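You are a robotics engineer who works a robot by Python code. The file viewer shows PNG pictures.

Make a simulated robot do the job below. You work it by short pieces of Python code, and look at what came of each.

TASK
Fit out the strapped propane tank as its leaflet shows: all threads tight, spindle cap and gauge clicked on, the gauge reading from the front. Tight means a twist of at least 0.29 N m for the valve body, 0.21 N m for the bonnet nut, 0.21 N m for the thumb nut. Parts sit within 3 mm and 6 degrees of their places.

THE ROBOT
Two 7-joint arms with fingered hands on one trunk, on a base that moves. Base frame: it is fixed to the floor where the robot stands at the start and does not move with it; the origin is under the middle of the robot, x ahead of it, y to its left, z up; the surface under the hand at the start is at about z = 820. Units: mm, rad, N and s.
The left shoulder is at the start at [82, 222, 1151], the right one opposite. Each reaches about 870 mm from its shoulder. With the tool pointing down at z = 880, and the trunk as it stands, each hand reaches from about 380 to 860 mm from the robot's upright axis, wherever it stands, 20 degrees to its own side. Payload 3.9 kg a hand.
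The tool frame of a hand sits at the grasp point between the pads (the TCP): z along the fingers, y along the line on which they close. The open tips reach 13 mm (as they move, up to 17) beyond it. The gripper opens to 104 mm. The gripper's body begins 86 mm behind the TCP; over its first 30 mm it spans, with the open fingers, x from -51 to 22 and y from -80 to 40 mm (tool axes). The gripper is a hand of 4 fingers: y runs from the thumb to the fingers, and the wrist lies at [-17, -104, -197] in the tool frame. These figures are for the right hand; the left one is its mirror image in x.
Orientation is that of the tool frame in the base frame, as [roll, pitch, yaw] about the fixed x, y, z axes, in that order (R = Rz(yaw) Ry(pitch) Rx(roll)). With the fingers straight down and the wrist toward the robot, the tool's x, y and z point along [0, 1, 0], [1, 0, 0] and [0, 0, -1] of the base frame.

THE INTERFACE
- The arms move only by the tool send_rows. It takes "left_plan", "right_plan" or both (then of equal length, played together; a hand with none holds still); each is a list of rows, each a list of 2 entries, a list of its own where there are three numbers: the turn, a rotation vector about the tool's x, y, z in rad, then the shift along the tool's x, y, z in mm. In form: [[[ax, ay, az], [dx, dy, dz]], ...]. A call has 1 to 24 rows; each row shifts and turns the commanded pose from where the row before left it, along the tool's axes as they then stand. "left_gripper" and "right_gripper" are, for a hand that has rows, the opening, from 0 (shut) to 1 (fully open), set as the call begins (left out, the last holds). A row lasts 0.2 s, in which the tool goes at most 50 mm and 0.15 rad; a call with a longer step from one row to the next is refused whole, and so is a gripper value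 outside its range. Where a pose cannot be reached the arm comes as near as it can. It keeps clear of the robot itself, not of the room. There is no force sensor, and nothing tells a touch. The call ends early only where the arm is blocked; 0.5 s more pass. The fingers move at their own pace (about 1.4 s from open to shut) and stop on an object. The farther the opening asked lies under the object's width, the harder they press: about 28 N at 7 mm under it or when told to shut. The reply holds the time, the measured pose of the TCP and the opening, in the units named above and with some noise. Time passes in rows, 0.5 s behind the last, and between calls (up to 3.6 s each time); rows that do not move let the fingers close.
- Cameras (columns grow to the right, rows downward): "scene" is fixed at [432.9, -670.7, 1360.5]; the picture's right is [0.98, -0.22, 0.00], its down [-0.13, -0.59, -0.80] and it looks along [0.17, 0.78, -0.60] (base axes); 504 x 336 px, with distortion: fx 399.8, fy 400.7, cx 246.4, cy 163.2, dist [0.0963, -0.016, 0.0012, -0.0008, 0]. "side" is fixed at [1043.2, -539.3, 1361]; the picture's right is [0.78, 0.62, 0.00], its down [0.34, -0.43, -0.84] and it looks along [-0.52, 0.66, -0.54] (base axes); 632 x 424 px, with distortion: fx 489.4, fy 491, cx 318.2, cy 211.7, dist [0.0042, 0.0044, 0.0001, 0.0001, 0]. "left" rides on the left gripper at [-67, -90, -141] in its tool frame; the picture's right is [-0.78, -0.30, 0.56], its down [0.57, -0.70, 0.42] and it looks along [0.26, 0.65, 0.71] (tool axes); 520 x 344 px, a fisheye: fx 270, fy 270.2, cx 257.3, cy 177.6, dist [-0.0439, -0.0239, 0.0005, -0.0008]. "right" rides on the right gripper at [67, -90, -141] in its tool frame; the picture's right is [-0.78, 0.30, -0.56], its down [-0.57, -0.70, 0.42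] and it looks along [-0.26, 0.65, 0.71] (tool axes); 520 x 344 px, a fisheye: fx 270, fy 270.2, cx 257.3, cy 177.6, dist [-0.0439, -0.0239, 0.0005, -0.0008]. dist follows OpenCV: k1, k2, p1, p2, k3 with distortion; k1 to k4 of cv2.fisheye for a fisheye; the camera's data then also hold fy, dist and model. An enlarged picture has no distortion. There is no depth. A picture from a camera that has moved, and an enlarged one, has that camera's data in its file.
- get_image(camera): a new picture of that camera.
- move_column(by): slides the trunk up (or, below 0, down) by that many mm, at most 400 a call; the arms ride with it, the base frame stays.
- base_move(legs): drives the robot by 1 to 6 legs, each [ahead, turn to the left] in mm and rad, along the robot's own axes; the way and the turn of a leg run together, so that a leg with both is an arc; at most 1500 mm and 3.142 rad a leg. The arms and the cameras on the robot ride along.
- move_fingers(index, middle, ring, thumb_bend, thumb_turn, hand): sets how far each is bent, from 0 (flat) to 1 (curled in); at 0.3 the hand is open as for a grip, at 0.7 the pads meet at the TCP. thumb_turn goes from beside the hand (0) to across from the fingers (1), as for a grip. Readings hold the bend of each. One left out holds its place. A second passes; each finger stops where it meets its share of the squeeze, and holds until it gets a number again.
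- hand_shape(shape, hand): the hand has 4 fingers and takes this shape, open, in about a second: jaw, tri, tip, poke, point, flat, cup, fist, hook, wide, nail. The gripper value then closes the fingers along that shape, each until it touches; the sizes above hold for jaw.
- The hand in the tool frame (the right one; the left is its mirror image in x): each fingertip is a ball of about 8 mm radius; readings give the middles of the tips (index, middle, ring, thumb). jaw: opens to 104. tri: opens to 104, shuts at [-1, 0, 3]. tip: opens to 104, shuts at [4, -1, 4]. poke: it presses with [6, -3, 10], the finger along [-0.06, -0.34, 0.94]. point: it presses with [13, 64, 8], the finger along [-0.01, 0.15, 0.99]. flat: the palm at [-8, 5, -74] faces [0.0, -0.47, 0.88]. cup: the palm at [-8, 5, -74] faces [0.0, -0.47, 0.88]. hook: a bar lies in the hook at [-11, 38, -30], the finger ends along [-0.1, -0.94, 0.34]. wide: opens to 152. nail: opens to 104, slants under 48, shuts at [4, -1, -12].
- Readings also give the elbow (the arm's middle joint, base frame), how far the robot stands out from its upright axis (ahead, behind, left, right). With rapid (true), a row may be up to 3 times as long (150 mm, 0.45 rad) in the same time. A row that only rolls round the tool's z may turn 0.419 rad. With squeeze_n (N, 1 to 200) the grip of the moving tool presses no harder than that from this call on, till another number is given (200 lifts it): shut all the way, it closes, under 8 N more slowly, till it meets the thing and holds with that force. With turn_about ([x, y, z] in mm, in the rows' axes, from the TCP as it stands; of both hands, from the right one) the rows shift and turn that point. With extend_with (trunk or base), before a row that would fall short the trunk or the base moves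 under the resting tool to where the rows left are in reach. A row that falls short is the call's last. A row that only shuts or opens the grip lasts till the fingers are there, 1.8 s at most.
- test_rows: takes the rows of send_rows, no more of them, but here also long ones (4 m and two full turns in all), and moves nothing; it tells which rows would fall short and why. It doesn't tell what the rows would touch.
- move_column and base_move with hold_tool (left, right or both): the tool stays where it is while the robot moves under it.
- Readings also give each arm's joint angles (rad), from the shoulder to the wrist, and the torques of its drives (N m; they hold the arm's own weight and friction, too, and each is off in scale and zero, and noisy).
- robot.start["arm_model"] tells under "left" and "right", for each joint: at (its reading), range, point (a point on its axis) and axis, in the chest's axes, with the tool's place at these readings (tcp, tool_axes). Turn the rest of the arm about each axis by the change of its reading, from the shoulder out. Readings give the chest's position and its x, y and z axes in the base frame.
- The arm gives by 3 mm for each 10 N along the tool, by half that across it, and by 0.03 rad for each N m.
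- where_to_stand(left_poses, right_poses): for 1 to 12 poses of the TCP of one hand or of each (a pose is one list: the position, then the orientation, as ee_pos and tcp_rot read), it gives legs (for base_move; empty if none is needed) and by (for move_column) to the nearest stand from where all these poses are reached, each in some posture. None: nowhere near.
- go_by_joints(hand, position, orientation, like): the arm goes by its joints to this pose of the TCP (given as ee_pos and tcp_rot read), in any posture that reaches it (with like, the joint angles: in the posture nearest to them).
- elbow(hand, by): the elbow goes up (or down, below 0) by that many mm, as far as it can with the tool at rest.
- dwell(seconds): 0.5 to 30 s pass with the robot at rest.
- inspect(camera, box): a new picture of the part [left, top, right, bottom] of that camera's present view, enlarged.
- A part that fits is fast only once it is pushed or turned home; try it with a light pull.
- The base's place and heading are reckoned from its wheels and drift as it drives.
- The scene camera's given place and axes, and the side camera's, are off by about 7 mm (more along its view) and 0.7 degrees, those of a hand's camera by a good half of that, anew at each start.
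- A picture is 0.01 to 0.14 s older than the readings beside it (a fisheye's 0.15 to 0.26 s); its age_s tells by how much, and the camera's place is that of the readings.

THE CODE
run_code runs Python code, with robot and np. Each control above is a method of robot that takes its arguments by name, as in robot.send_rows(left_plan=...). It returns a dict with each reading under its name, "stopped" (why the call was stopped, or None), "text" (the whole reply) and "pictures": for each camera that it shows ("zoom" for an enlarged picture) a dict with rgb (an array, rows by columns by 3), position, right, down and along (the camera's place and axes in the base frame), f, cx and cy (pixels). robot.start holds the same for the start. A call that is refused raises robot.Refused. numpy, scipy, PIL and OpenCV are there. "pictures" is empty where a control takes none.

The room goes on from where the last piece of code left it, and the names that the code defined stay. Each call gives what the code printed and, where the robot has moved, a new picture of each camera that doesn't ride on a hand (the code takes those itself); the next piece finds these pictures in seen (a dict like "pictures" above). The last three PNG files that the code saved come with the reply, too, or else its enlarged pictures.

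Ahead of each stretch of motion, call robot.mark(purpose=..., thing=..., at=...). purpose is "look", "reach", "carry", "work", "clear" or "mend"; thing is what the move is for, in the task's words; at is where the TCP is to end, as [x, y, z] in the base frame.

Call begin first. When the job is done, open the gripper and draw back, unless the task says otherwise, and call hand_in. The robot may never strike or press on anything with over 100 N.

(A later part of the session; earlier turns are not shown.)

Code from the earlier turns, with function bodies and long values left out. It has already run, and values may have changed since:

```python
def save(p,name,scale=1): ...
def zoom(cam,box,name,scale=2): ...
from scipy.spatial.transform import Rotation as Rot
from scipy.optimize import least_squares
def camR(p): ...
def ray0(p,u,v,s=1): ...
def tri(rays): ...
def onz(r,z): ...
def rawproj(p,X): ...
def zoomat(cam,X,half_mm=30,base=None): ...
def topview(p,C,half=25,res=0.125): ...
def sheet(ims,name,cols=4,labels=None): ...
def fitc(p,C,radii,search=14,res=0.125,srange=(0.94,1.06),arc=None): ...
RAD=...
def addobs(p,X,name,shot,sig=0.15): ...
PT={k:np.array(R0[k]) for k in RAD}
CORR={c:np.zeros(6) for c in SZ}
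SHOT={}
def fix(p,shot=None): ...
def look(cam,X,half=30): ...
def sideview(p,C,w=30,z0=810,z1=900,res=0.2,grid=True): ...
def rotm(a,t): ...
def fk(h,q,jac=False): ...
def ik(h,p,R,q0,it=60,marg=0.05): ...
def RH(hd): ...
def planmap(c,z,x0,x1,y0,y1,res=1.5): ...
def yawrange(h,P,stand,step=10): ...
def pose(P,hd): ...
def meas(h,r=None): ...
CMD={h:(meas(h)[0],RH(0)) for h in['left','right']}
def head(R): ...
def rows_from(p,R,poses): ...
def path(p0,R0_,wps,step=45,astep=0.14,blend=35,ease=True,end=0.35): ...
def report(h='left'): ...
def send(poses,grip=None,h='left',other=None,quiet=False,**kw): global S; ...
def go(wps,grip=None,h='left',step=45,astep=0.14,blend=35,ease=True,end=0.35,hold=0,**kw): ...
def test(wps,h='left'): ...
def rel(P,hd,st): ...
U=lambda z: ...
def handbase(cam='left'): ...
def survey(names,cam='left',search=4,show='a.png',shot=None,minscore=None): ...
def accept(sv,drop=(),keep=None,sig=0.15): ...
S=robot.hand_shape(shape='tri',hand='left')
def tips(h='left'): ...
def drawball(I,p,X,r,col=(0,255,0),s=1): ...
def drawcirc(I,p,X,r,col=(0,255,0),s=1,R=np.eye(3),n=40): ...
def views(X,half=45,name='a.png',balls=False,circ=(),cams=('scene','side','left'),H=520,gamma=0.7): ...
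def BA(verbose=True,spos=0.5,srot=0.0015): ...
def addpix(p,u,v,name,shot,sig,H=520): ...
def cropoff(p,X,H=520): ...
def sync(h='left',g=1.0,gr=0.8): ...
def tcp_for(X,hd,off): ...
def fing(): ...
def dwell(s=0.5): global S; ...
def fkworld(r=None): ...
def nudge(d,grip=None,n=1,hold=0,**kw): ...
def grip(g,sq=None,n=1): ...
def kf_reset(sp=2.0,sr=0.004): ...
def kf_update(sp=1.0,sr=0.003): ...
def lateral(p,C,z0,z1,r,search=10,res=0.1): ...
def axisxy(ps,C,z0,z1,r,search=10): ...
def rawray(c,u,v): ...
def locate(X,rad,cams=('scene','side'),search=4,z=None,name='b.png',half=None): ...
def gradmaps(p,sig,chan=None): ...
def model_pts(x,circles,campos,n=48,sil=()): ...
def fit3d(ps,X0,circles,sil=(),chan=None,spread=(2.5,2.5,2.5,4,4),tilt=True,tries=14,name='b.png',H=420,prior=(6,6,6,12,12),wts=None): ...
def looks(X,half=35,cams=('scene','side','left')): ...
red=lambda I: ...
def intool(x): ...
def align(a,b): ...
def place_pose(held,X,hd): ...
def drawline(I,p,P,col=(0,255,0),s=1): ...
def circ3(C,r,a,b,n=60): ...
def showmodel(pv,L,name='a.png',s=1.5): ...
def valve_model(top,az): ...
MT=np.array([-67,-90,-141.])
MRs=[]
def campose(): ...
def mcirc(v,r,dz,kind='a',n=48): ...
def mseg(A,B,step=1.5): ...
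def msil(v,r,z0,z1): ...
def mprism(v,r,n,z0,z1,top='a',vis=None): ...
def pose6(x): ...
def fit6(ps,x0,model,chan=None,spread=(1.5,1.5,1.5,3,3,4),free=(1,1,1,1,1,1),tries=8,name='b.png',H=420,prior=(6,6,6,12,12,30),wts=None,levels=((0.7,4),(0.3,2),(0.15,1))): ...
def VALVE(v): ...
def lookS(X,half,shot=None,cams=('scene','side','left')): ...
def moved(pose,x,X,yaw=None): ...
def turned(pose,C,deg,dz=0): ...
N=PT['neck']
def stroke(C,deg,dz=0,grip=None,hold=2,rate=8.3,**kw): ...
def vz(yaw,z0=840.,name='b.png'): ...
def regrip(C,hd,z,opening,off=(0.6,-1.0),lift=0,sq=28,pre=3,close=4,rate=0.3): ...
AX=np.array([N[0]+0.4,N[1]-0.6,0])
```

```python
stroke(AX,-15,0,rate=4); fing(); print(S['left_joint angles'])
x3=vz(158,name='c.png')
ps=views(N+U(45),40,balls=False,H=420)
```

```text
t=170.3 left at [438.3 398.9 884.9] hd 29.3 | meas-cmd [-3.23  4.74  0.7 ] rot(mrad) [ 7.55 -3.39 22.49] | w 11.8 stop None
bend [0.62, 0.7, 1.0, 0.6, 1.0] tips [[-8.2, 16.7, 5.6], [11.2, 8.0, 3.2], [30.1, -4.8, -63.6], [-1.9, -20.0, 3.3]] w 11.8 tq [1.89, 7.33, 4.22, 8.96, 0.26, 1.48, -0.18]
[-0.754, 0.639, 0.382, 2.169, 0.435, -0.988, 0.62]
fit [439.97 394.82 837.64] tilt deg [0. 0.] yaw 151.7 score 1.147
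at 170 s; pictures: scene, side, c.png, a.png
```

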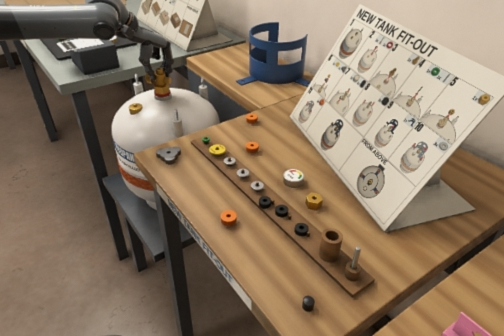

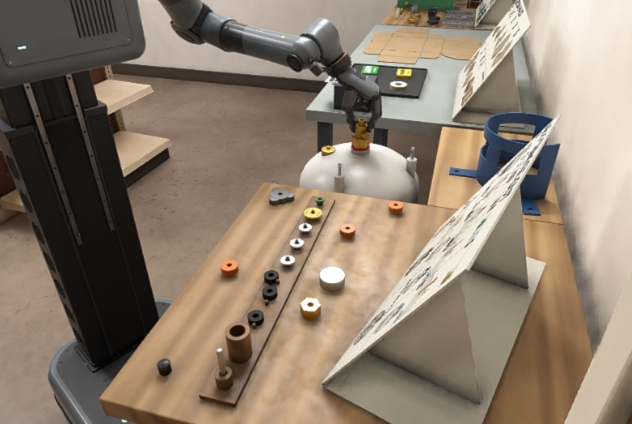

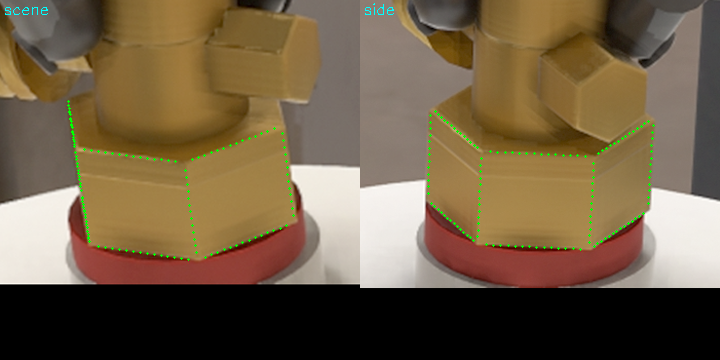

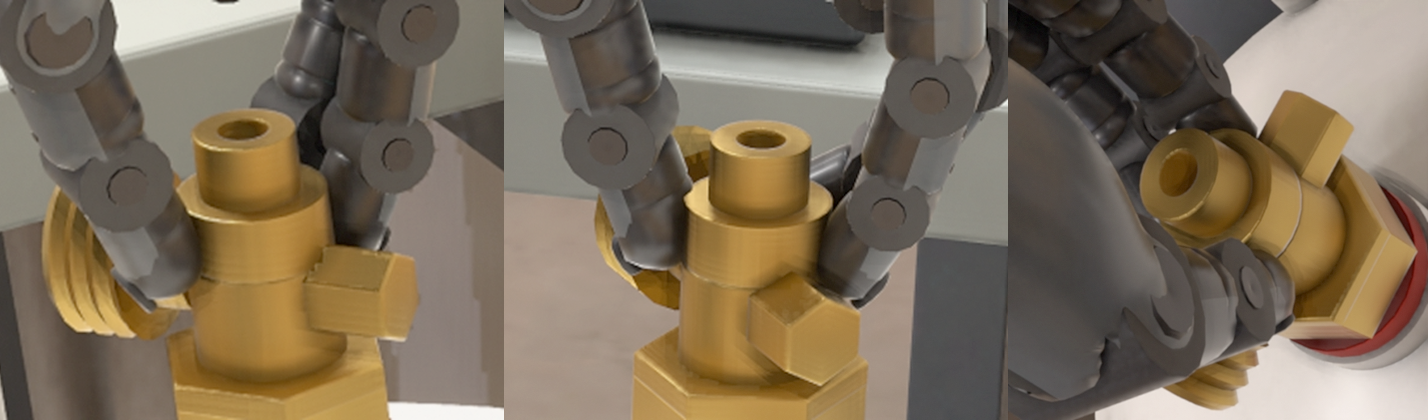

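```python
def Jw(r,C):
    q=np.array(r['left_joint angles']); p,R,J=fk('left',q,True); Cx=np.array(r['chest axes']).T; pw=Cx@p+r['chest position']
    Jv=Cx@J[:3]; Jr=Cx@J[3:]/200; Jv=Jv+np.cross(Jr.T,np.array(C)-pw).T
    return np.r_[Jv/1000,Jr]
SIGT=np.array([0.8,0.8,0.6,0.5,0.15,0.12,0.04])
def wrench(r1,r0,C=None):
    C=np.array(r0['left_ee_pos'])-U(4) if C is None else C
    C=fkworld(r1)[0]+(np.array(C)-np.array(r1['left_ee_pos']))
    A=Jw(r1,C).T; d=np.array(r1['left_joint torques'])-r0['left_joint torques']
    pri=np.diag(1/np.array([30,30,30,0.25,0.25,2.])); A2=np.r_[A/SIGT[:,None],pri]; y=np.r_[d/SIGT,np.zeros(6)]
    w=np.linalg.lstsq(A2,y,rcond=None)[0]; sd=np.sqrt(np.diag(np.linalg.inv(A2.T@A2)))
    print('hand pushes: F',w[:3],'M',w[3:],'+-',sd[3:],'resid',d-A@w); return w
dwell(0.5); r1=S; c1=campose()
robot.mark(purpose='clear',thing='valve body',at=list(CMD['left'][0]))
send([CMD['left']],0.6); fing(); dwell(0.5); r0=S; c0=campose()
w=wrench(r1,r0,np.r_[N[:2],881]); print('cam change',c1[0]-c0[0],1000*Rot.from_matrix(c1[1]@c0[1].T).as_rotvec(),np.array(r1['left_joint angles'])-r0['left_joint angles'])
x3=vz(152,name='c.png')
```

```text
t=170.8 left at [438.3 398.9 884.9] hd 29.4 | meas-cmd [-3.23  4.74  0.7 ] rot(mrad) [ 9.31 -2.42 24.49] | w 11.8 stop None
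t=172.5 left at [438.2 394.5 885.8] hd 28.1 | meas-cmd [-3.33  0.34  1.6 ] rot(mrad) [ 1.22 -2.29  1.51] | w 61.7 stop None
bend [0.46, 0.46, 0.95, 0.47, 0.99] tips [[-9.9, 39.5, 4.4], [10.9, 39.3, 4.5], [30.2, -6.3, -54.8], [0.5, -39.9, 3.3]] w 61.7 tq [0.49, 7.17, 8.45, 6.04, -1.33, 0.68, 0.04]
t=173.0 left at [438.6 394.7 885.8] hd 28.2 | meas-cmd [-2.93  0.54  1.6 ] rot(mrad) [ 1.22 -2.29  3.51] | w 61.8 stop None
hand pushes: F [ 1.27 -8.96 -0.39] M [ 0.   -0.04 -0.78] +- [0.21 0.23 0.13] resid [ 0.17 -0.92  0.12  0.03 -0.01  0.01 -0.  ]
cam change [-0.56  4.48 -0.88] [ 6.44 -1.34 20.91] [ 0.01 -0.01 -0.   -0.   -0.02 -0.01  0.02]
fit [439.97 394.82 837.54] tilt deg [0. 0.] yaw 152.2 score 1.173
at 173 s; pictures: scene, side, c.png
```

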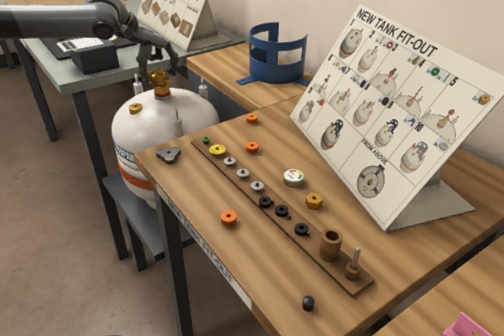

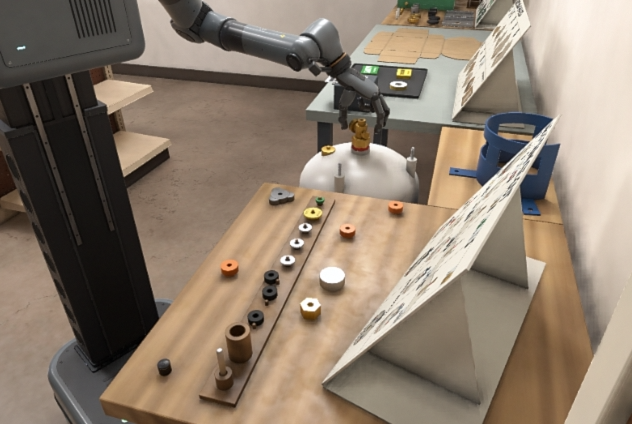

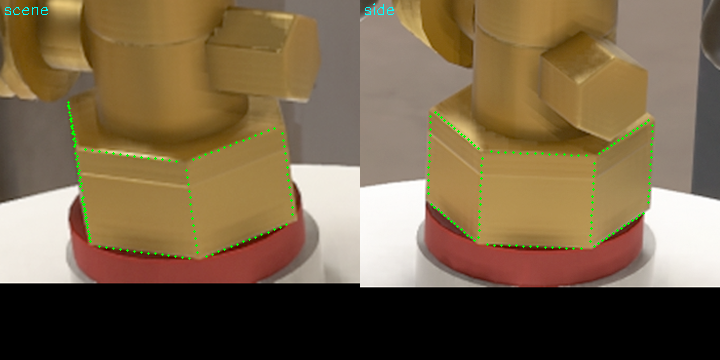

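```python
kf_update()
X=PT['spindle']; P=tcp_for(X-U(9),-35,[1.5,0,3.7])
robot.mark(purpose='reach',thing='spindle',at=list(P))
p0,Rc=CMD['left']
w=[(p0+U(55),Rc,30),([600,110,960],-5,170),(P+U(70),-35,40),(P+U(27),-35)]
t=test(w); assert 'every row' in t,t
ps_=path(p0,Rc,w); send(ps_[:9]); send(ps_[9:]+[ps_[-1]]*2,0.3); kf_update(); fing(); print(campose()[0],S['left_joint angles'])
sv=survey(['spindle','cap'],search=4,show='c.png')
```

```text
t=175.3 left at [590.9  97.3 958.2] hd -5.2 | meas-cmd [-0.67 -2.32  1.13] rot(mrad) [ 5.92 -1.14  2.82] | w 61.8 stop None
t=178.9 left at [ 694.2 -290.6  913.8] hd -34.8 | meas-cmd [-0.05  1.03  1.47] rot(mrad) [-3.45 -3.2   4.07] | w 28.3 stop None
bend [0.58, 0.58, 0.95, 0.59, 1.0] tips [[-9.0, 22.6, 3.1], [11.5, 24.1, 4.6], [30.2, -6.3, -54.8], [0.2, -23.9, 2.5]] w 28.3 tq [17.86, 0.04, 8.31, 5.68, -1.17, 0.72, 0.0]
[ 694.65 -289.19  913.39] [0.909, 0.195, -0.974, 1.26, 0.485, -1.059, 0.641]
shot 16 {'spindle': [1.3, 1.5], 'cap': [1.1, 1.7]}
at 179 s; pictures: scene, side, c.png
```

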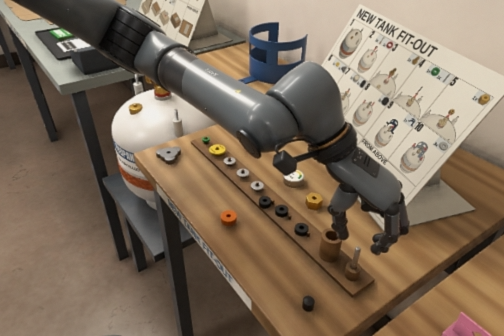

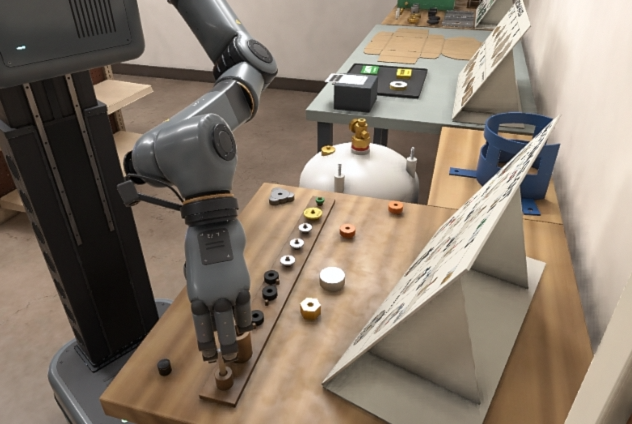

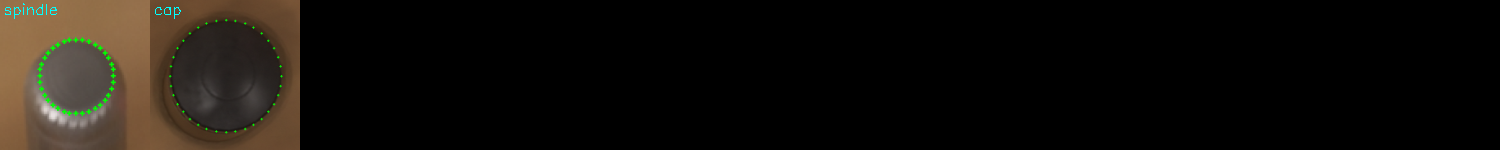

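```python
accept(sv)
def aim(Xapp,off):
    """shift that puts the seen point at tool point off"""
    pc,Rt=campose(); return np.array(Xapp)-(pc+CMD['left'][1]@np.array(off,float))
d=aim(X+sv[1]['spindle'][2]-U(9),[1.5,0,3.7]); print(d)
p0,Rc=CMD['left']
go([(p0+d*[1,1,0.3],Rc,6),(p0+d,Rc)],step=16,end=0.25,quiet=True)
grip(0.0,10,n=1)
ps=views(X-U(20),40,balls=True,circ=[(X,3)],H=420)
```

```text
[  0.89  -0.83 -28.04]
t=181.8 left at [ 694.1 -292.   885.7] hd -34.8 | meas-cmd [-1.16  0.29  0.99] rot(mrad) [-2.98 -2.77  3.77] | w 0.0 stop None
bend [0.71, 0.7, 0.98, 0.71, 1.0] tips [[-6.7, 4.2, 3.9], [10.3, 7.9, 4.2], [29.7, -7.5, -58.1], [-0.1, -7.1, 2.1]] w 0.0 tq [17.99, -0.85, 7.51, 5.11, -1.34, 0.64, 0.03]
at 182 s; pictures: scene, side, a.png
```

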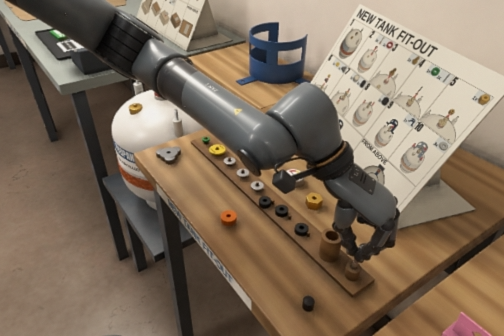

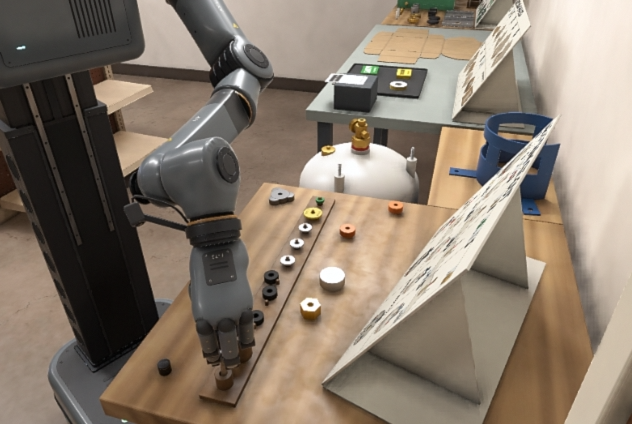

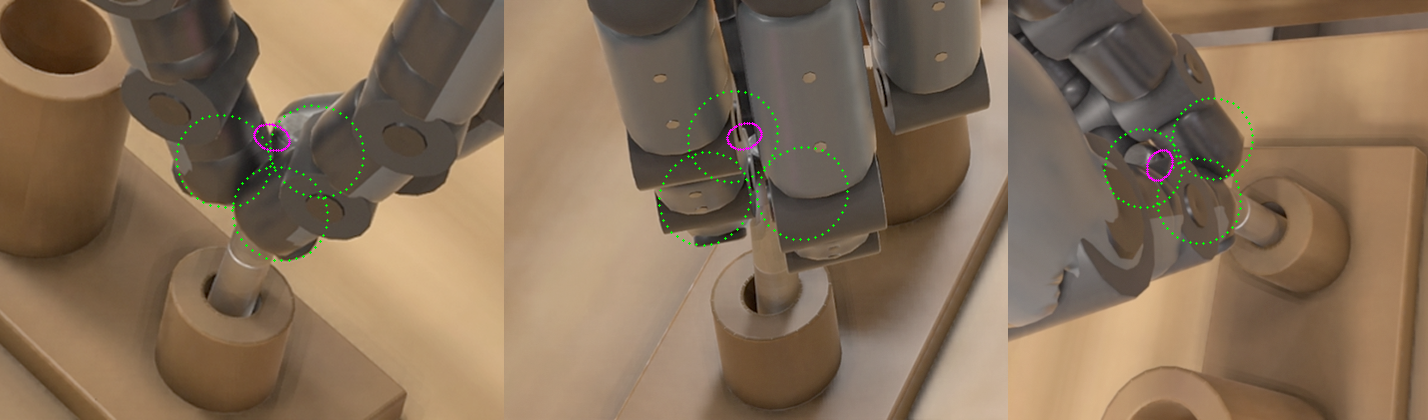

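```python
N=PT['neck']; VT=np.r_[N[:2],837.55+64]
robot.mark(purpose='carry',thing='spindle',at=list(VT+U(35)))
p0,Rc=CMD['left']
go([(p0+U(45),Rc)],step=14,hold=2); fing()
ps=views(meas('left')[0]-U(25),45,H=420)
```

```text
t=183.3 left at [ 694.6 -291.   931.6] hd -34.8 | meas-cmd [-0.66  1.29  1.89] rot(mrad) [-2.98 -2.77  3.77] | w 0.0 stop None
bend [0.71, 0.71, 1.0, 0.71, 1.0] tips [[-6.2, 2.0, 3.5], [10.9, 5.3, 2.4], [28.9, -4.6, -65.5], [-0.6, -3.2, 1.1]] w 0.0 tq [18.57, -0.53, 7.98, 4.83, -1.27, 0.74, -0.04]
at 183 s; pictures: scene, side, a.png
```

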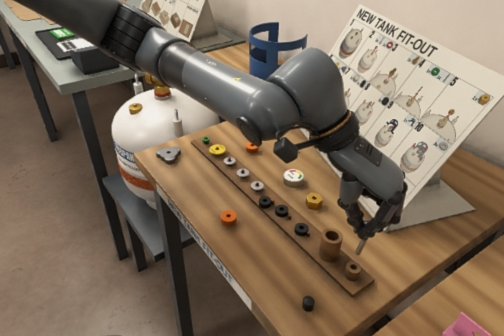

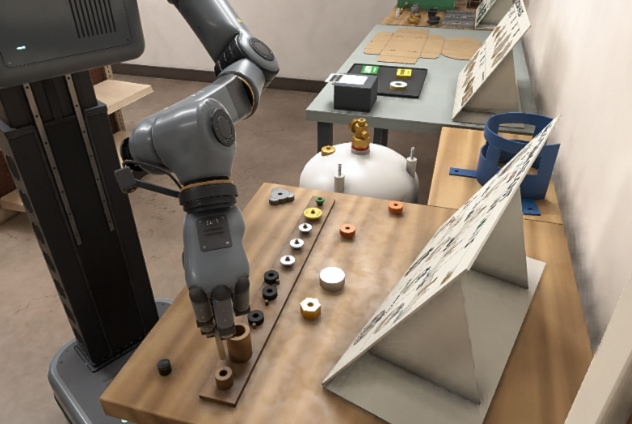

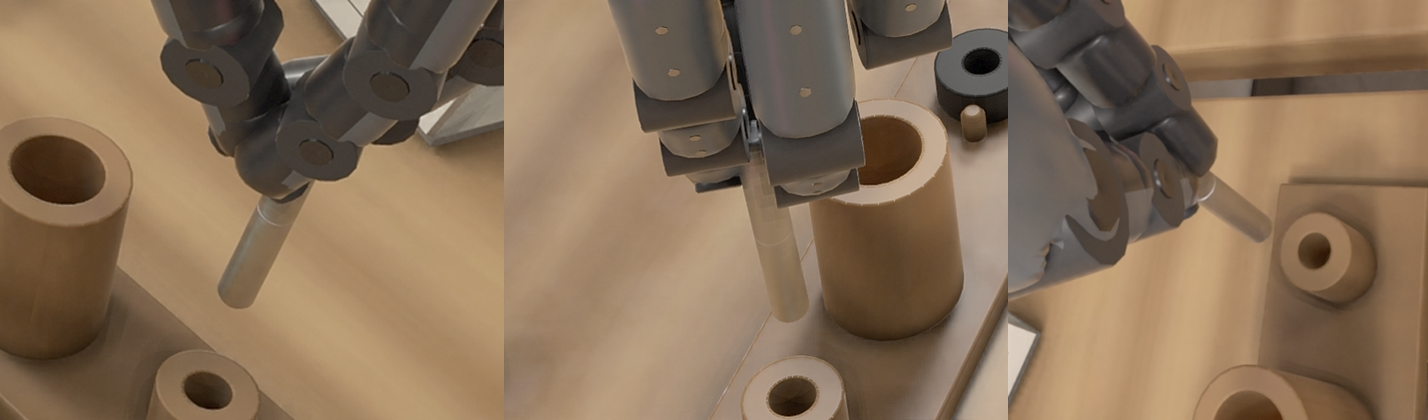

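```python
def ROD(v): return msil(v,4,1,40)+[mcirc(v,4,0.3,'n',24),mcirc(v,4,22,'n',24)]
p,R=meas('left'); pr=looks(p-U(40),32); xa=fit6(pr,np.r_[p-U(60),0,0,0],ROD,free=(1,1,1,1,1,0),spread=(3,3,3,6,6,0),tries=16,name=None,prior=(10,10,8,25,25,30))
dwell(0.7); fing()
pr=looks(p-U(40),32); xb=fit6(pr,xa,ROD,free=(1,1,1,1,1,0),spread=(1,1,1,3,3,0),tries=6,prior=(10,10,8,25,25,30))
pc,Rt=campose(); print('in tool',Rt.T@(xb[:3]-pc),Rt.T@pose6(xb)[:,2], Rt.T@(xb[:3]+pose6(xb)[:,2]*56-pc))
```

```text
fit [ 696.93 -288.03  873.67] tilt deg [6.3  5.23] yaw 0.0 score 1.395
t=184.0 left at [ 694.6 -291.1  931.4] hd -34.8 | meas-cmd [-0.66  1.19  1.69] rot(mrad) [-2.98 -2.77  3.77] | w 0.0 stop None
bend [0.71, 0.71, 1.0, 0.71, 1.0] tips [[-6.2, 2.0, 3.5], [10.9, 5.3, 2.4], [28.9, -4.6, -65.5], [-0.6, -3.2, 1.1]] w 0.0 tq [17.85, -0.99, 8.05, 5.52, -1.3, 0.66, 0.0]
fit [ 697.17 -288.4   876.46] tilt deg [6.31 5.32] yaw 0.0 score 1.613
in tool [ 2.81  1.63 53.7 ] [-0.04  0.14 -0.99] [ 0.74  9.65 -1.69]
at 184 s; pictures: scene, side, b.png
```

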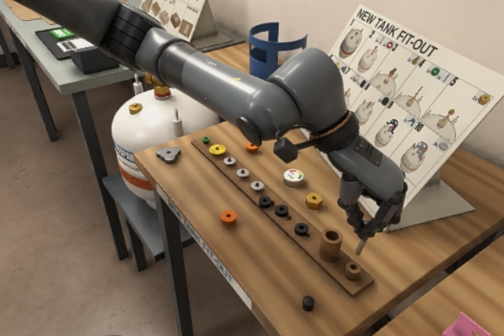

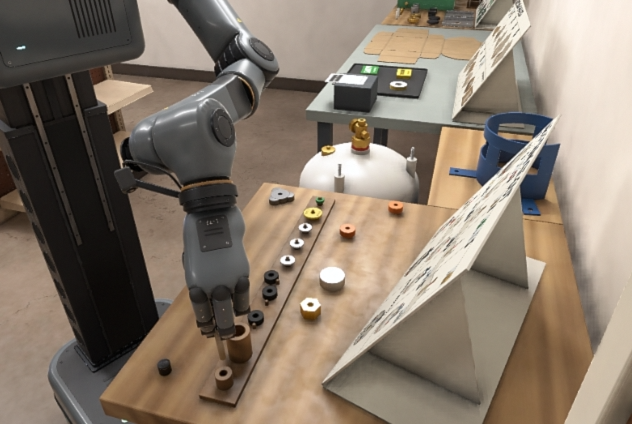

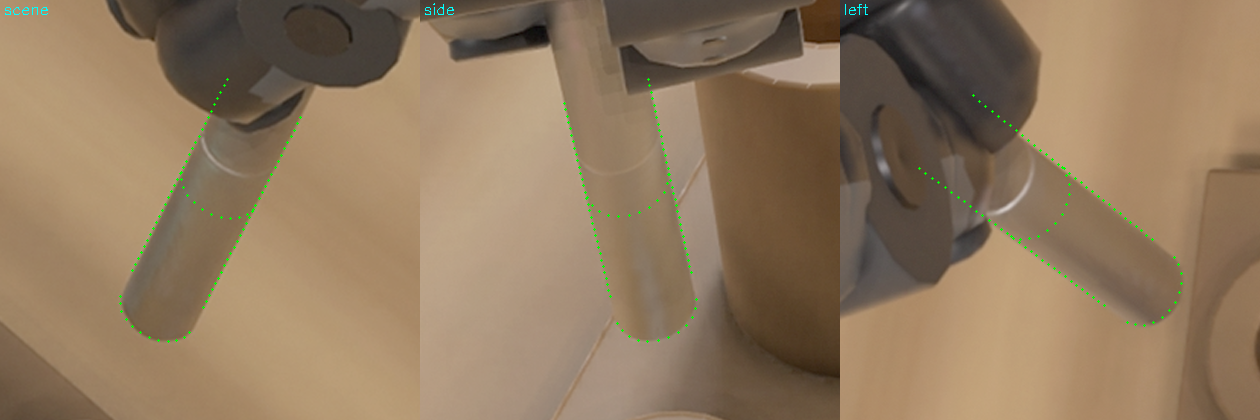

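```python
def ROD(v): return msil(v,4,1,38)+[mcirc(v,4,0.3,'n',24),mcirc(v,4,28.5,'n',24)]
def heldof(x):
    pc,Rt=campose(); return Rt.T@(x[:3]-pc),Rt.T@pose6(x)[:,2]
held=heldof(xb)
P,R=place_pose(held,VT+U(8),15)
p0,Rc=CMD['left']
w=[(p0+[-15,30,45],Rc,30),([600,110,990],-8,170),(P+U(30),R,25),(P,R)]
t=test(w); assert 'every row' in t,t
go(w,step=35,hold=2); kf_update(); fing(); print(campose()[0],S['left_joint angles'])
PT['vtop']=VT.copy(); RAD['vtop']=[4.7,9.5]
sv=survey(['gpin','studR','studL','studB','vtop'],search=4,show='c.png')
```

```text
t=189.8 left at [430.6 393.6 962.1] hd 15.4 | meas-cmd [-0.6   2.02 -0.41] rot(mrad) [-4.31  1.15  3.99] | w 0.0 stop None
bend [0.71, 0.71, 1.0, 0.72, 1.0] tips [[-6.2, 2.0, 3.5], [11.1, 3.3, 2.6], [28.9, -4.6, -65.5], [1.3, -1.8, 1.0]] w 0.0 tq [-0.61, 7.35, 8.59, 4.62, -1.1, 0.86, 0.05]
[429.49 394.85 962.13] [-0.885, 0.599, 0.642, 2.33, 0.827, -0.901, 0.236]
shot 17 {'gpin': [0.8, 0.7], 'studR': [1.0, 0.7], 'studB': [1.1, 0.9], 'vtop': [1.2, 0.8]}
at 190 s; pictures: scene, side, c.png
```

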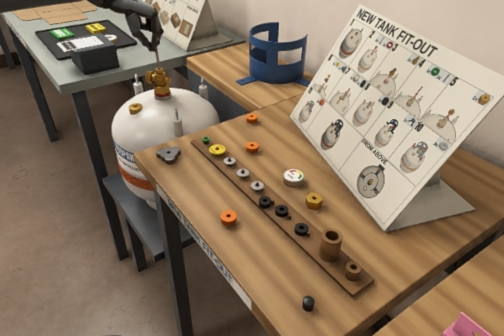

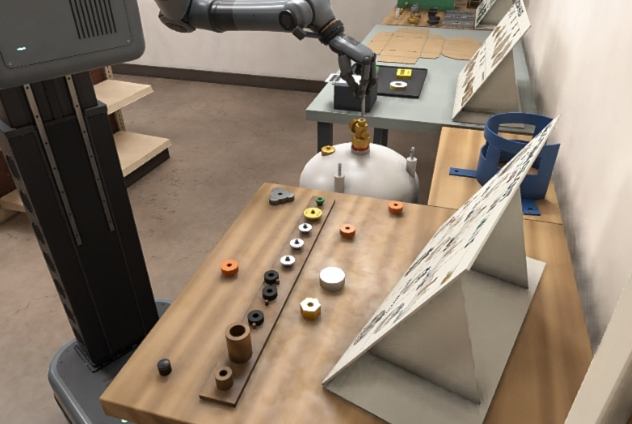

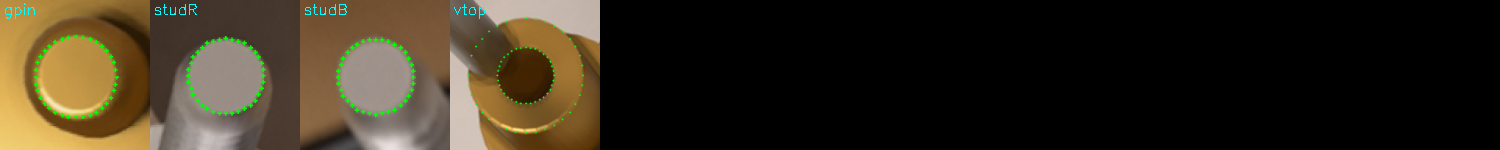

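```python
accept(sv); sh=sv[0]
for c in['scene','side']: accept(survey(['vtop'],c,search=2,show=None,shot=0))
BA(spos=0.7,srot=0.002); VT=PT['vtop']; print(VT)
pr=lookS(VT+U(22),32,sh); x=fit6(pr,np.r_[VT+U(8),0,0,0],ROD,free=(1,1,1,1,1,0),spread=(2,2,2,5,5,0),tries=12,prior=(10,10,8,25,25,30)); print(x[:3]-VT)
```

```text
shot 0 {'vtop': [0.1, 0.7]}
shot 0 {'vtop': [-0.4, 0.5]}
rms 0.08 worst [('side', 0, 'm2', 0.37), ('side', 0, 'spindle', 0.24), ('scene', 0, 'spindle', 0.24), ('right', 0, 'ch1', 0.22)]
left [ 1.73  0.29 -1.69 -4.55 -1.86 -5.15] +- [0.64 0.6  0.75 1.26 1.22 1.08]
 shot 15 [-0.79  0.24 -1.49 -1.69 -1.68  0.56]
 shot 16 [ 0.9  -0.57 -0.18  0.73  1.45 -1.23]
 shot 17 [ 0.45  0.35 -0.37 -0.31  0.69  0.32]
neck [440.09 394.85 842.05] +- [0.41 0.45 1.01]
red [492.08 -53.2  828.14] +- [0.34 0.36 0.97]
[440.16 394.65 902.1 ]
fit [440.9  398.13 907.9 ] tilt deg [-0.12 -1.64] yaw 0.0 score 2.144
[0.73 3.48 5.81]
at 190 s; pictures: b.png
```

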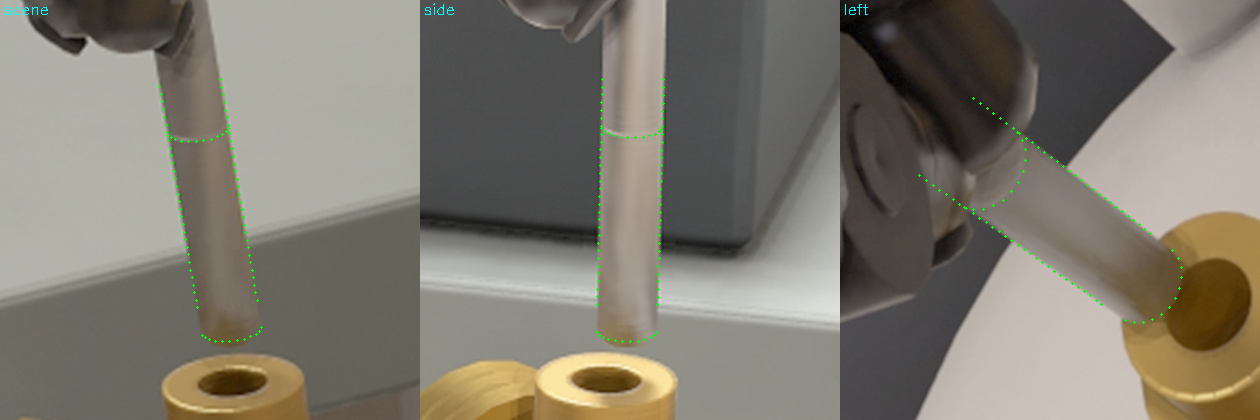

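```python
def reshot(names,search=3):
    sv=survey(names,search=search,show=None); return sv
def quickshot(names,search=3,tol=0.6):
    """pose of this hand-camera shot from known landmarks (no full adjustment)"""
    sv=survey(names,search=search,show=None); sh,out=sv; ks=list(out)
    def res(c,ks):
        r=[]
        for k in ks:
            p,X,_,_=out[k]; R=camR(p); cc=CORR['left']+c; o=p['position']+R@cc[:3]; d=R.T@(X-p['position']); d=R@Rot.from_rotvec(cc[3:]/1000).apply(d/np.linalg.norm(d)); r.append(np.cross(PT[k]-o,d))
        return np.array(r)
    while ks:
        f=least_squares(lambda c:np.r_[res(c,ks).ravel()/0.12,c/[.8,.8,.8,2,2,2]],np.zeros(6),loss='soft_l1'); e=np.linalg.norm(res(f.x,ks),axis=1)
        if e.max()<tol: break
        ks.pop(int(e.argmax()))
    SHOT['left',sh]=f.x if ks else np.zeros(6); print('  used',ks,f.x,e); return sh
P1=moved(CMD['left'],x,VT+U(2.5))
go([P1],step=3,astep=0.02,hold=2); fing()
sh=quickshot(['gpin','studR','studB','vtop'])
pr=lookS(VT+U(18),30,sh); x=fit6(pr,np.r_[VT+U(2.5),0,0,0],ROD,free=(1,1,1,1,1,0),spread=(1,1,1,2,2,0),tries=8,prior=(10,10,8,25,25,30)); print(x[:3]-VT)
```

```text
t=191.5 left at [430.2 390.9 958.8] hd 15.2 | meas-cmd [-1.74  2.72 -0.53] rot(mrad) [-0.06 -3.31  2.07] | w 0.0 stop None
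bend [0.71, 0.71, 1.0, 0.72, 1.0] tips [[-6.2, 2.0, 3.5], [11.1, 3.3, 2.6], [28.9, -4.6, -65.5], [1.3, -1.8, 1.0]] w 0.0 tq [-0.84, 6.66, 8.21, 4.88, -1.13, 0.84, 0.04]
shot 18 {'gpin': [-0.9, -1.0], 'studR': [-1.5, -0.6], 'studB': [-1.8, -1.7], 'vtop': [-1.4, -1.3]}
  used ['gpin', 'studR', 'studB', 'vtop'] [-1.02 -0.97 -0.09 -0.22 -1.26 -0.4 ] [0.02 0.04 0.05 0.03]
fit [440.77 394.94 904.87] tilt deg [ 0.33 -0.16] yaw 0.0 score 2.091
[0.6  0.29 2.78]
at 192 s; pictures: scene, side, b.png
```

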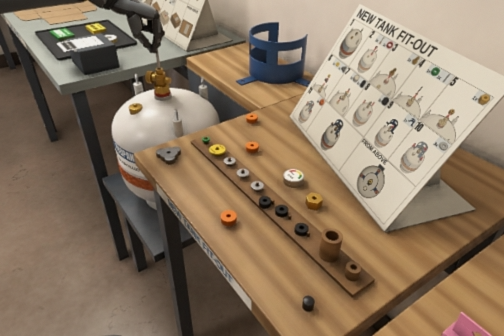

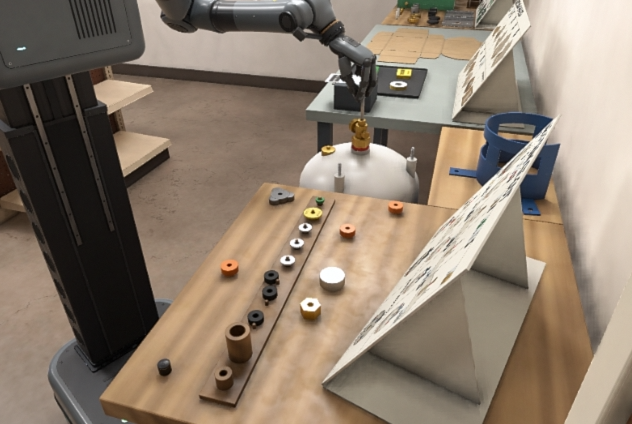

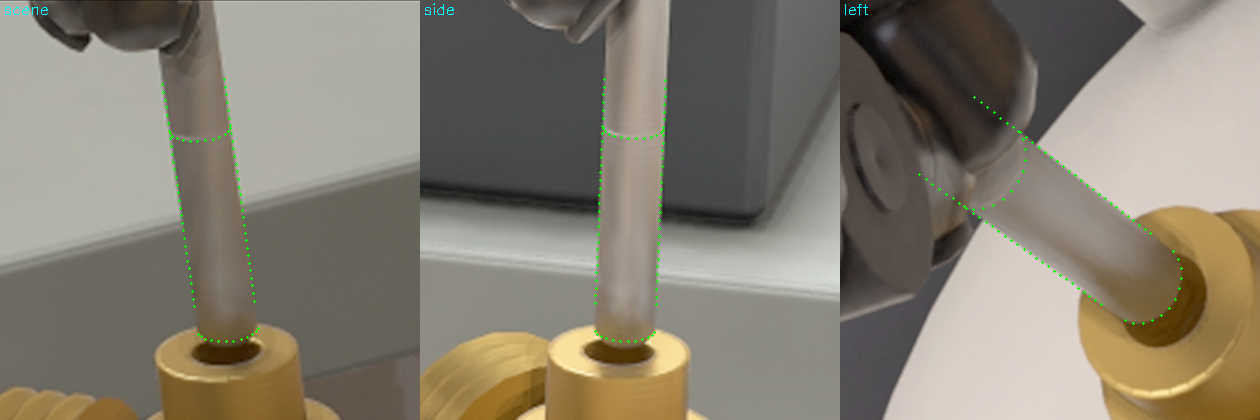

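```python
p0,Rc=CMD['left']; d=np.array([-0.7,-0.3,0])
send([(p0+d-U(z),Rc) for z in (1.5,3.5,6,10,15,20,24,26,26,26)]); fing()
ps=views(VT+U(15),35,H=420)
```

```text
t=193.6 left at [429.1 388.6 933.1] hd 15.2 | meas-cmd [-2.14  0.72 -0.23] rot(mrad) [-0.06 -3.31  2.07] | w 0.0 stop None
bend [0.71, 0.71, 1.0, 0.72, 1.0] tips [[-6.2, 2.0, 3.5], [11.1, 3.3, 2.6], [28.9, -4.6, -65.5], [1.3, -1.8, 1.0]] w 0.0 tq [-1.4, 6.16, 8.51, 5.53, -1.12, 0.87, 0.0]
at 194 s; pictures: scene, side, a.png
```

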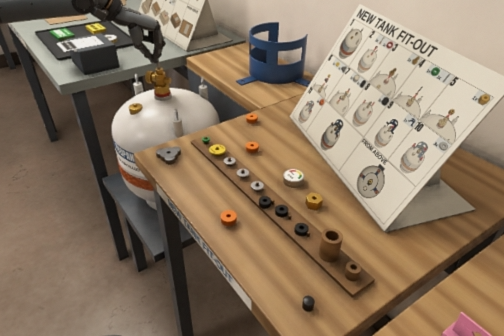

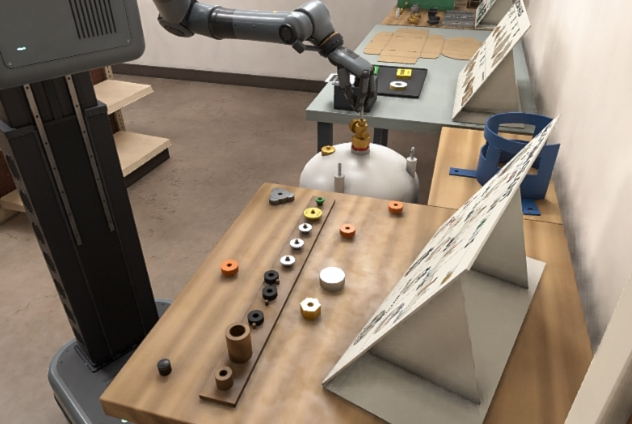

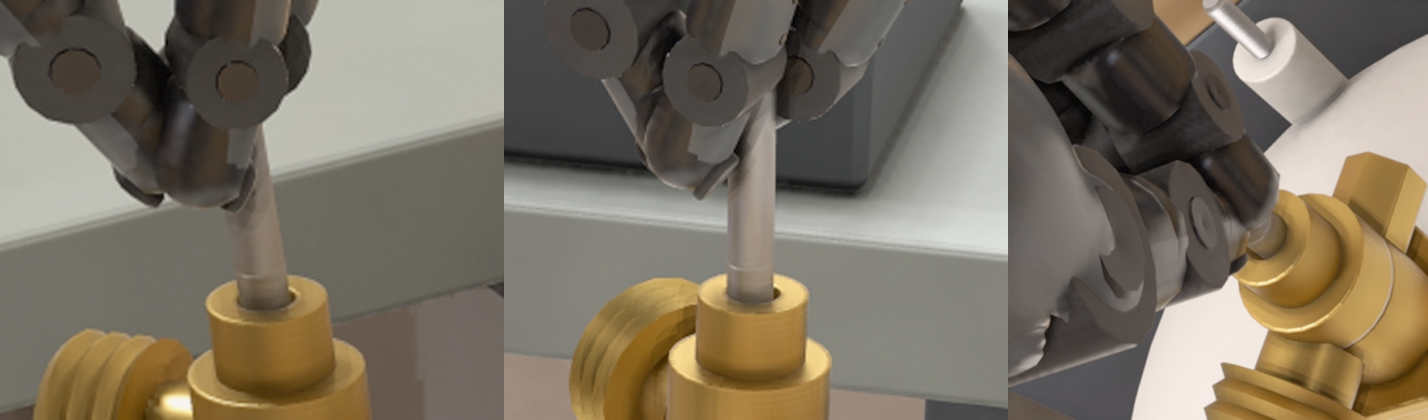

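```python
p0,Rc=CMD['left']
send([(p0-U(1.5),Rc)],quiet=True)
robot.mark(purpose='clear',thing='spindle',at=list(p0))
send([(p0-U(2),Rc)]*3,0.5); fing()
ps=views(VT+U(15),35,H=420)
```

```text
t=195.7 left at [429.2 388.7 930.8] hd 15.2 | meas-cmd [-2.04  0.82 -0.53] rot(mrad) [-2.7  -5.05  1.1 ] | w 51.9 stop None
bend [0.5, 0.5, 0.95, 0.5, 1.0] tips [[-10.0, 33.8, 3.2], [11.4, 34.2, 4.0], [29.7, -6.8, -54.1], [0.2, -34.8, 3.3]] w 51.9 tq [-1.01, 6.67, 8.7, 5.36, -1.16, 0.82, 0.05]
at 196 s; pictures: scene, side, a.png
```

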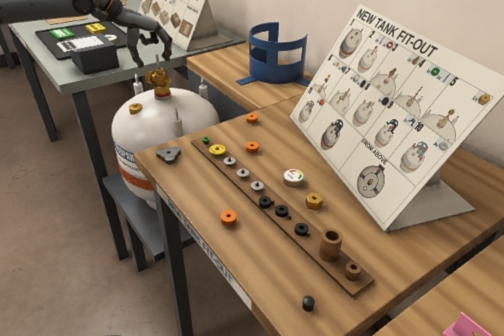

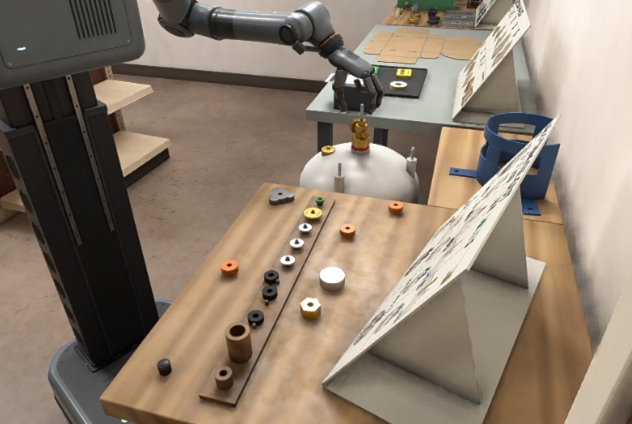

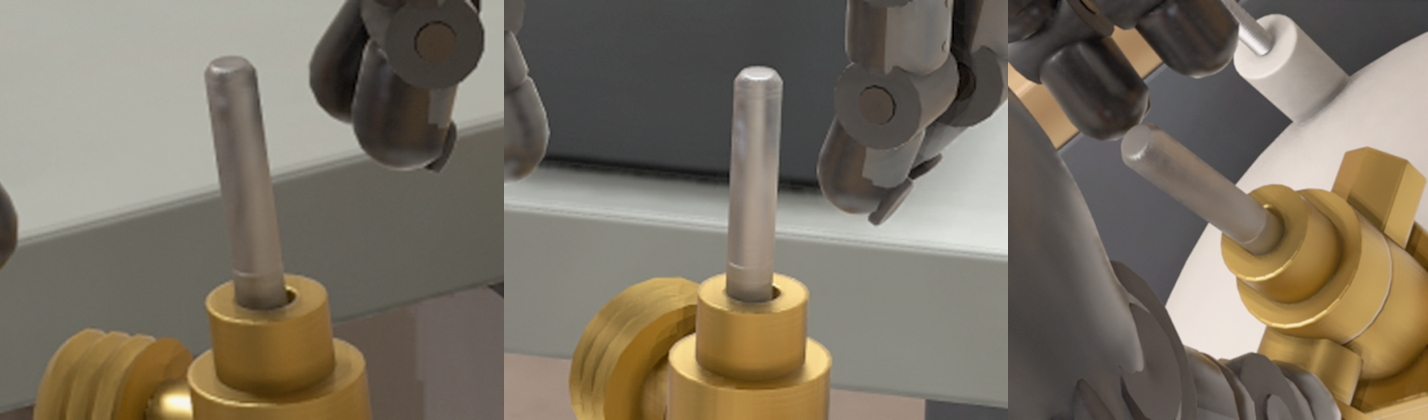

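```python
sh=quickshot(['gpin','studR','studB'])
def STUD(L,r=4.,rt=3.):
    return lambda v: msil(v,r,-L,-1.5)+[mcirc(v,rt,0,'a',32)]
pr=lookS(VT+U(25),32,sh); xs=fit6(pr,np.r_[VT+U(42),0,0,0],STUD(38),free=(1,1,1,1,1,0),spread=(1,1,2,2,2,0),tries=10,H=300); SP=xs[:3].copy(); print(SP-VT)
def reach(name,X,hd,off,opening,via=None,up=45,hover=25,zapp=None,step=45):
    P=tcp_for(X,hd,off); robot.mark(purpose='reach',thing=name,at=list(P))
    p0,Rc=CMD['left']; w=[(p0+U(up),Rc,30)]+(via or [])+[(P+U(hover+40),hd,35),(P+U(hover),hd)]
    t=test(w); assert 'every row' in t,t
    go(w,grip=opening,hold=2,step=step); kf_update(); fing(); print(campose()[0],S['left_joint angles'])
X=PT['green']
reach('green seal',X-U(2.5),5,[1.2,0,3.7],0.38,via=[([520,270,965],10,120)],up=40,hover=24)
sv=survey(['green','yellow','w1','w2','w3','tn2','wheel'],search=4,show='c.png')
```

```text
shot 19 {'gpin': [-0.1, -0.1], 'studR': [0.3, -0.6], 'studB': [1.5, 0.2]}
  used ['gpin', 'studR', 'studB'] [ 0.07  0.11  1.2  -2.51  0.39 -0.91] [0.09 0.08 0.1 ]
fit [439.31 394.52 940.97] tilt deg [ 0.03 -0.29] yaw 0.0 score 2.243
[-0.85 -0.13 38.87]
t=198.2 left at [525.  126.5 867.1] hd 5.3 | meas-cmd [1.17 1.55 0.73] rot(mrad) [ 0.32 -3.58  5.94] | w 37.7 stop None
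bend [0.55, 0.55, 0.95, 0.57, 1.0] tips [[-8.6, 28.7, 3.8], [11.2, 26.2, 3.8], [29.7, -6.8, -54.1], [-0.2, -28.7, 3.4]] w 37.7 tq [4.73, 4.2, 6.54, 7.5, -1.26, 0.69, 0.0]
[524.84 127.29 866.51] [-0.351, 0.714, -0.311, 2.264, 0.065, -1.164, 0.826]
shot 20 {'green': [1.0, -0.5], 'yellow': [1.0, -0.2], 'w1': [0.9, -0.1], 'w2': [1.0, -0.0], 'w3': [1.0, -0.0], 'tn2': [0.9, -0.3]}
at 198 s; pictures: scene, side, b.png, c.png
```

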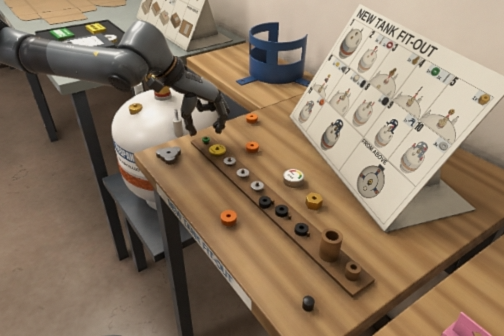

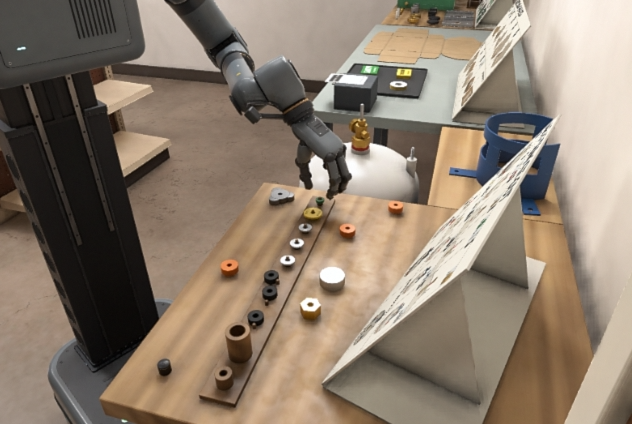

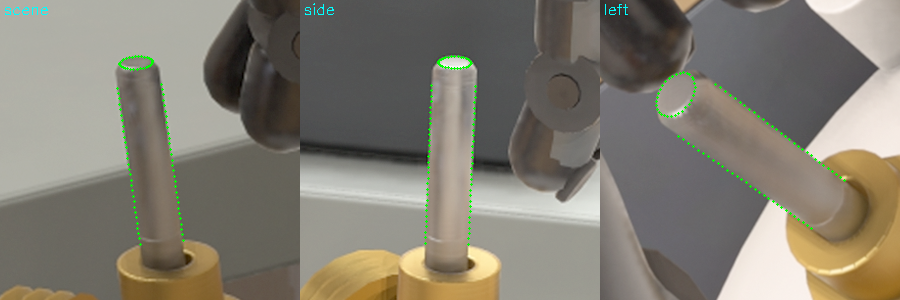

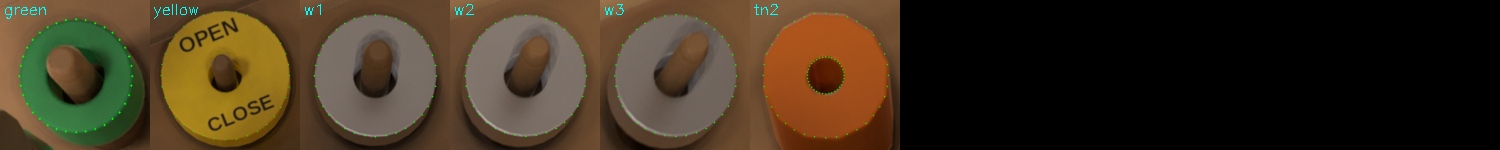

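```python
accept(sv); BA(False,spos=0.8,srot=0.002)
def vispose(sh):
    b=handbase(); p,R=meas('left'); MRs.append(R.T@camR(b)); MR=Rot.from_matrix(MRs).mean().as_matrix(); c=SHOT['left',sh]
    Rb=camR(b); Rt=Rb@Rot.from_rotvec(c[3:]/1000).as_matrix()@MR.T; return b['position']+Rb@c[:3]-Rt@MT,Rt
def descend(X,off,sh,step=16):
    pv_,Rv=vispose(sh); p0,Rc=CMD['left']; d=np.array(X)-(pv_+Rc@np.array(off,float)); print('vis',pv_,'d',d)
    go([(p0+d*[1,1,0.3],Rc,6),(p0+d,Rc)],step=step,end=0.25,quiet=True)
X=PT['green']
descend(X-U(2.8),[1.2,-0.5,3.5],sv[0]); grip(0.0,6,n=1)
ps=views(X,28,H=420)
```

```text
vis [523.77 127.44 866.9 ] d [  0.63  -2.53 -25.12]
t=200.8 left at [522.5 125.3 842.8] hd 5.3 | meas-cmd [-2.08  2.74  1.48] rot(mrad) [-1.74 -3.43  5.62] | w 9.1 stop None
bend [0.66, 0.66, 0.96, 0.67, 1.0] tips [[-8.5, 12.9, 3.7], [10.6, 13.7, 2.9], [29.5, -6.0, -55.7], [-0.6, -12.7, 3.6]] w 9.1 tq [4.66, 4.28, 6.06, 6.91, -1.58, 0.67, 0.04]
at 201 s; pictures: scene, side, a.png
```

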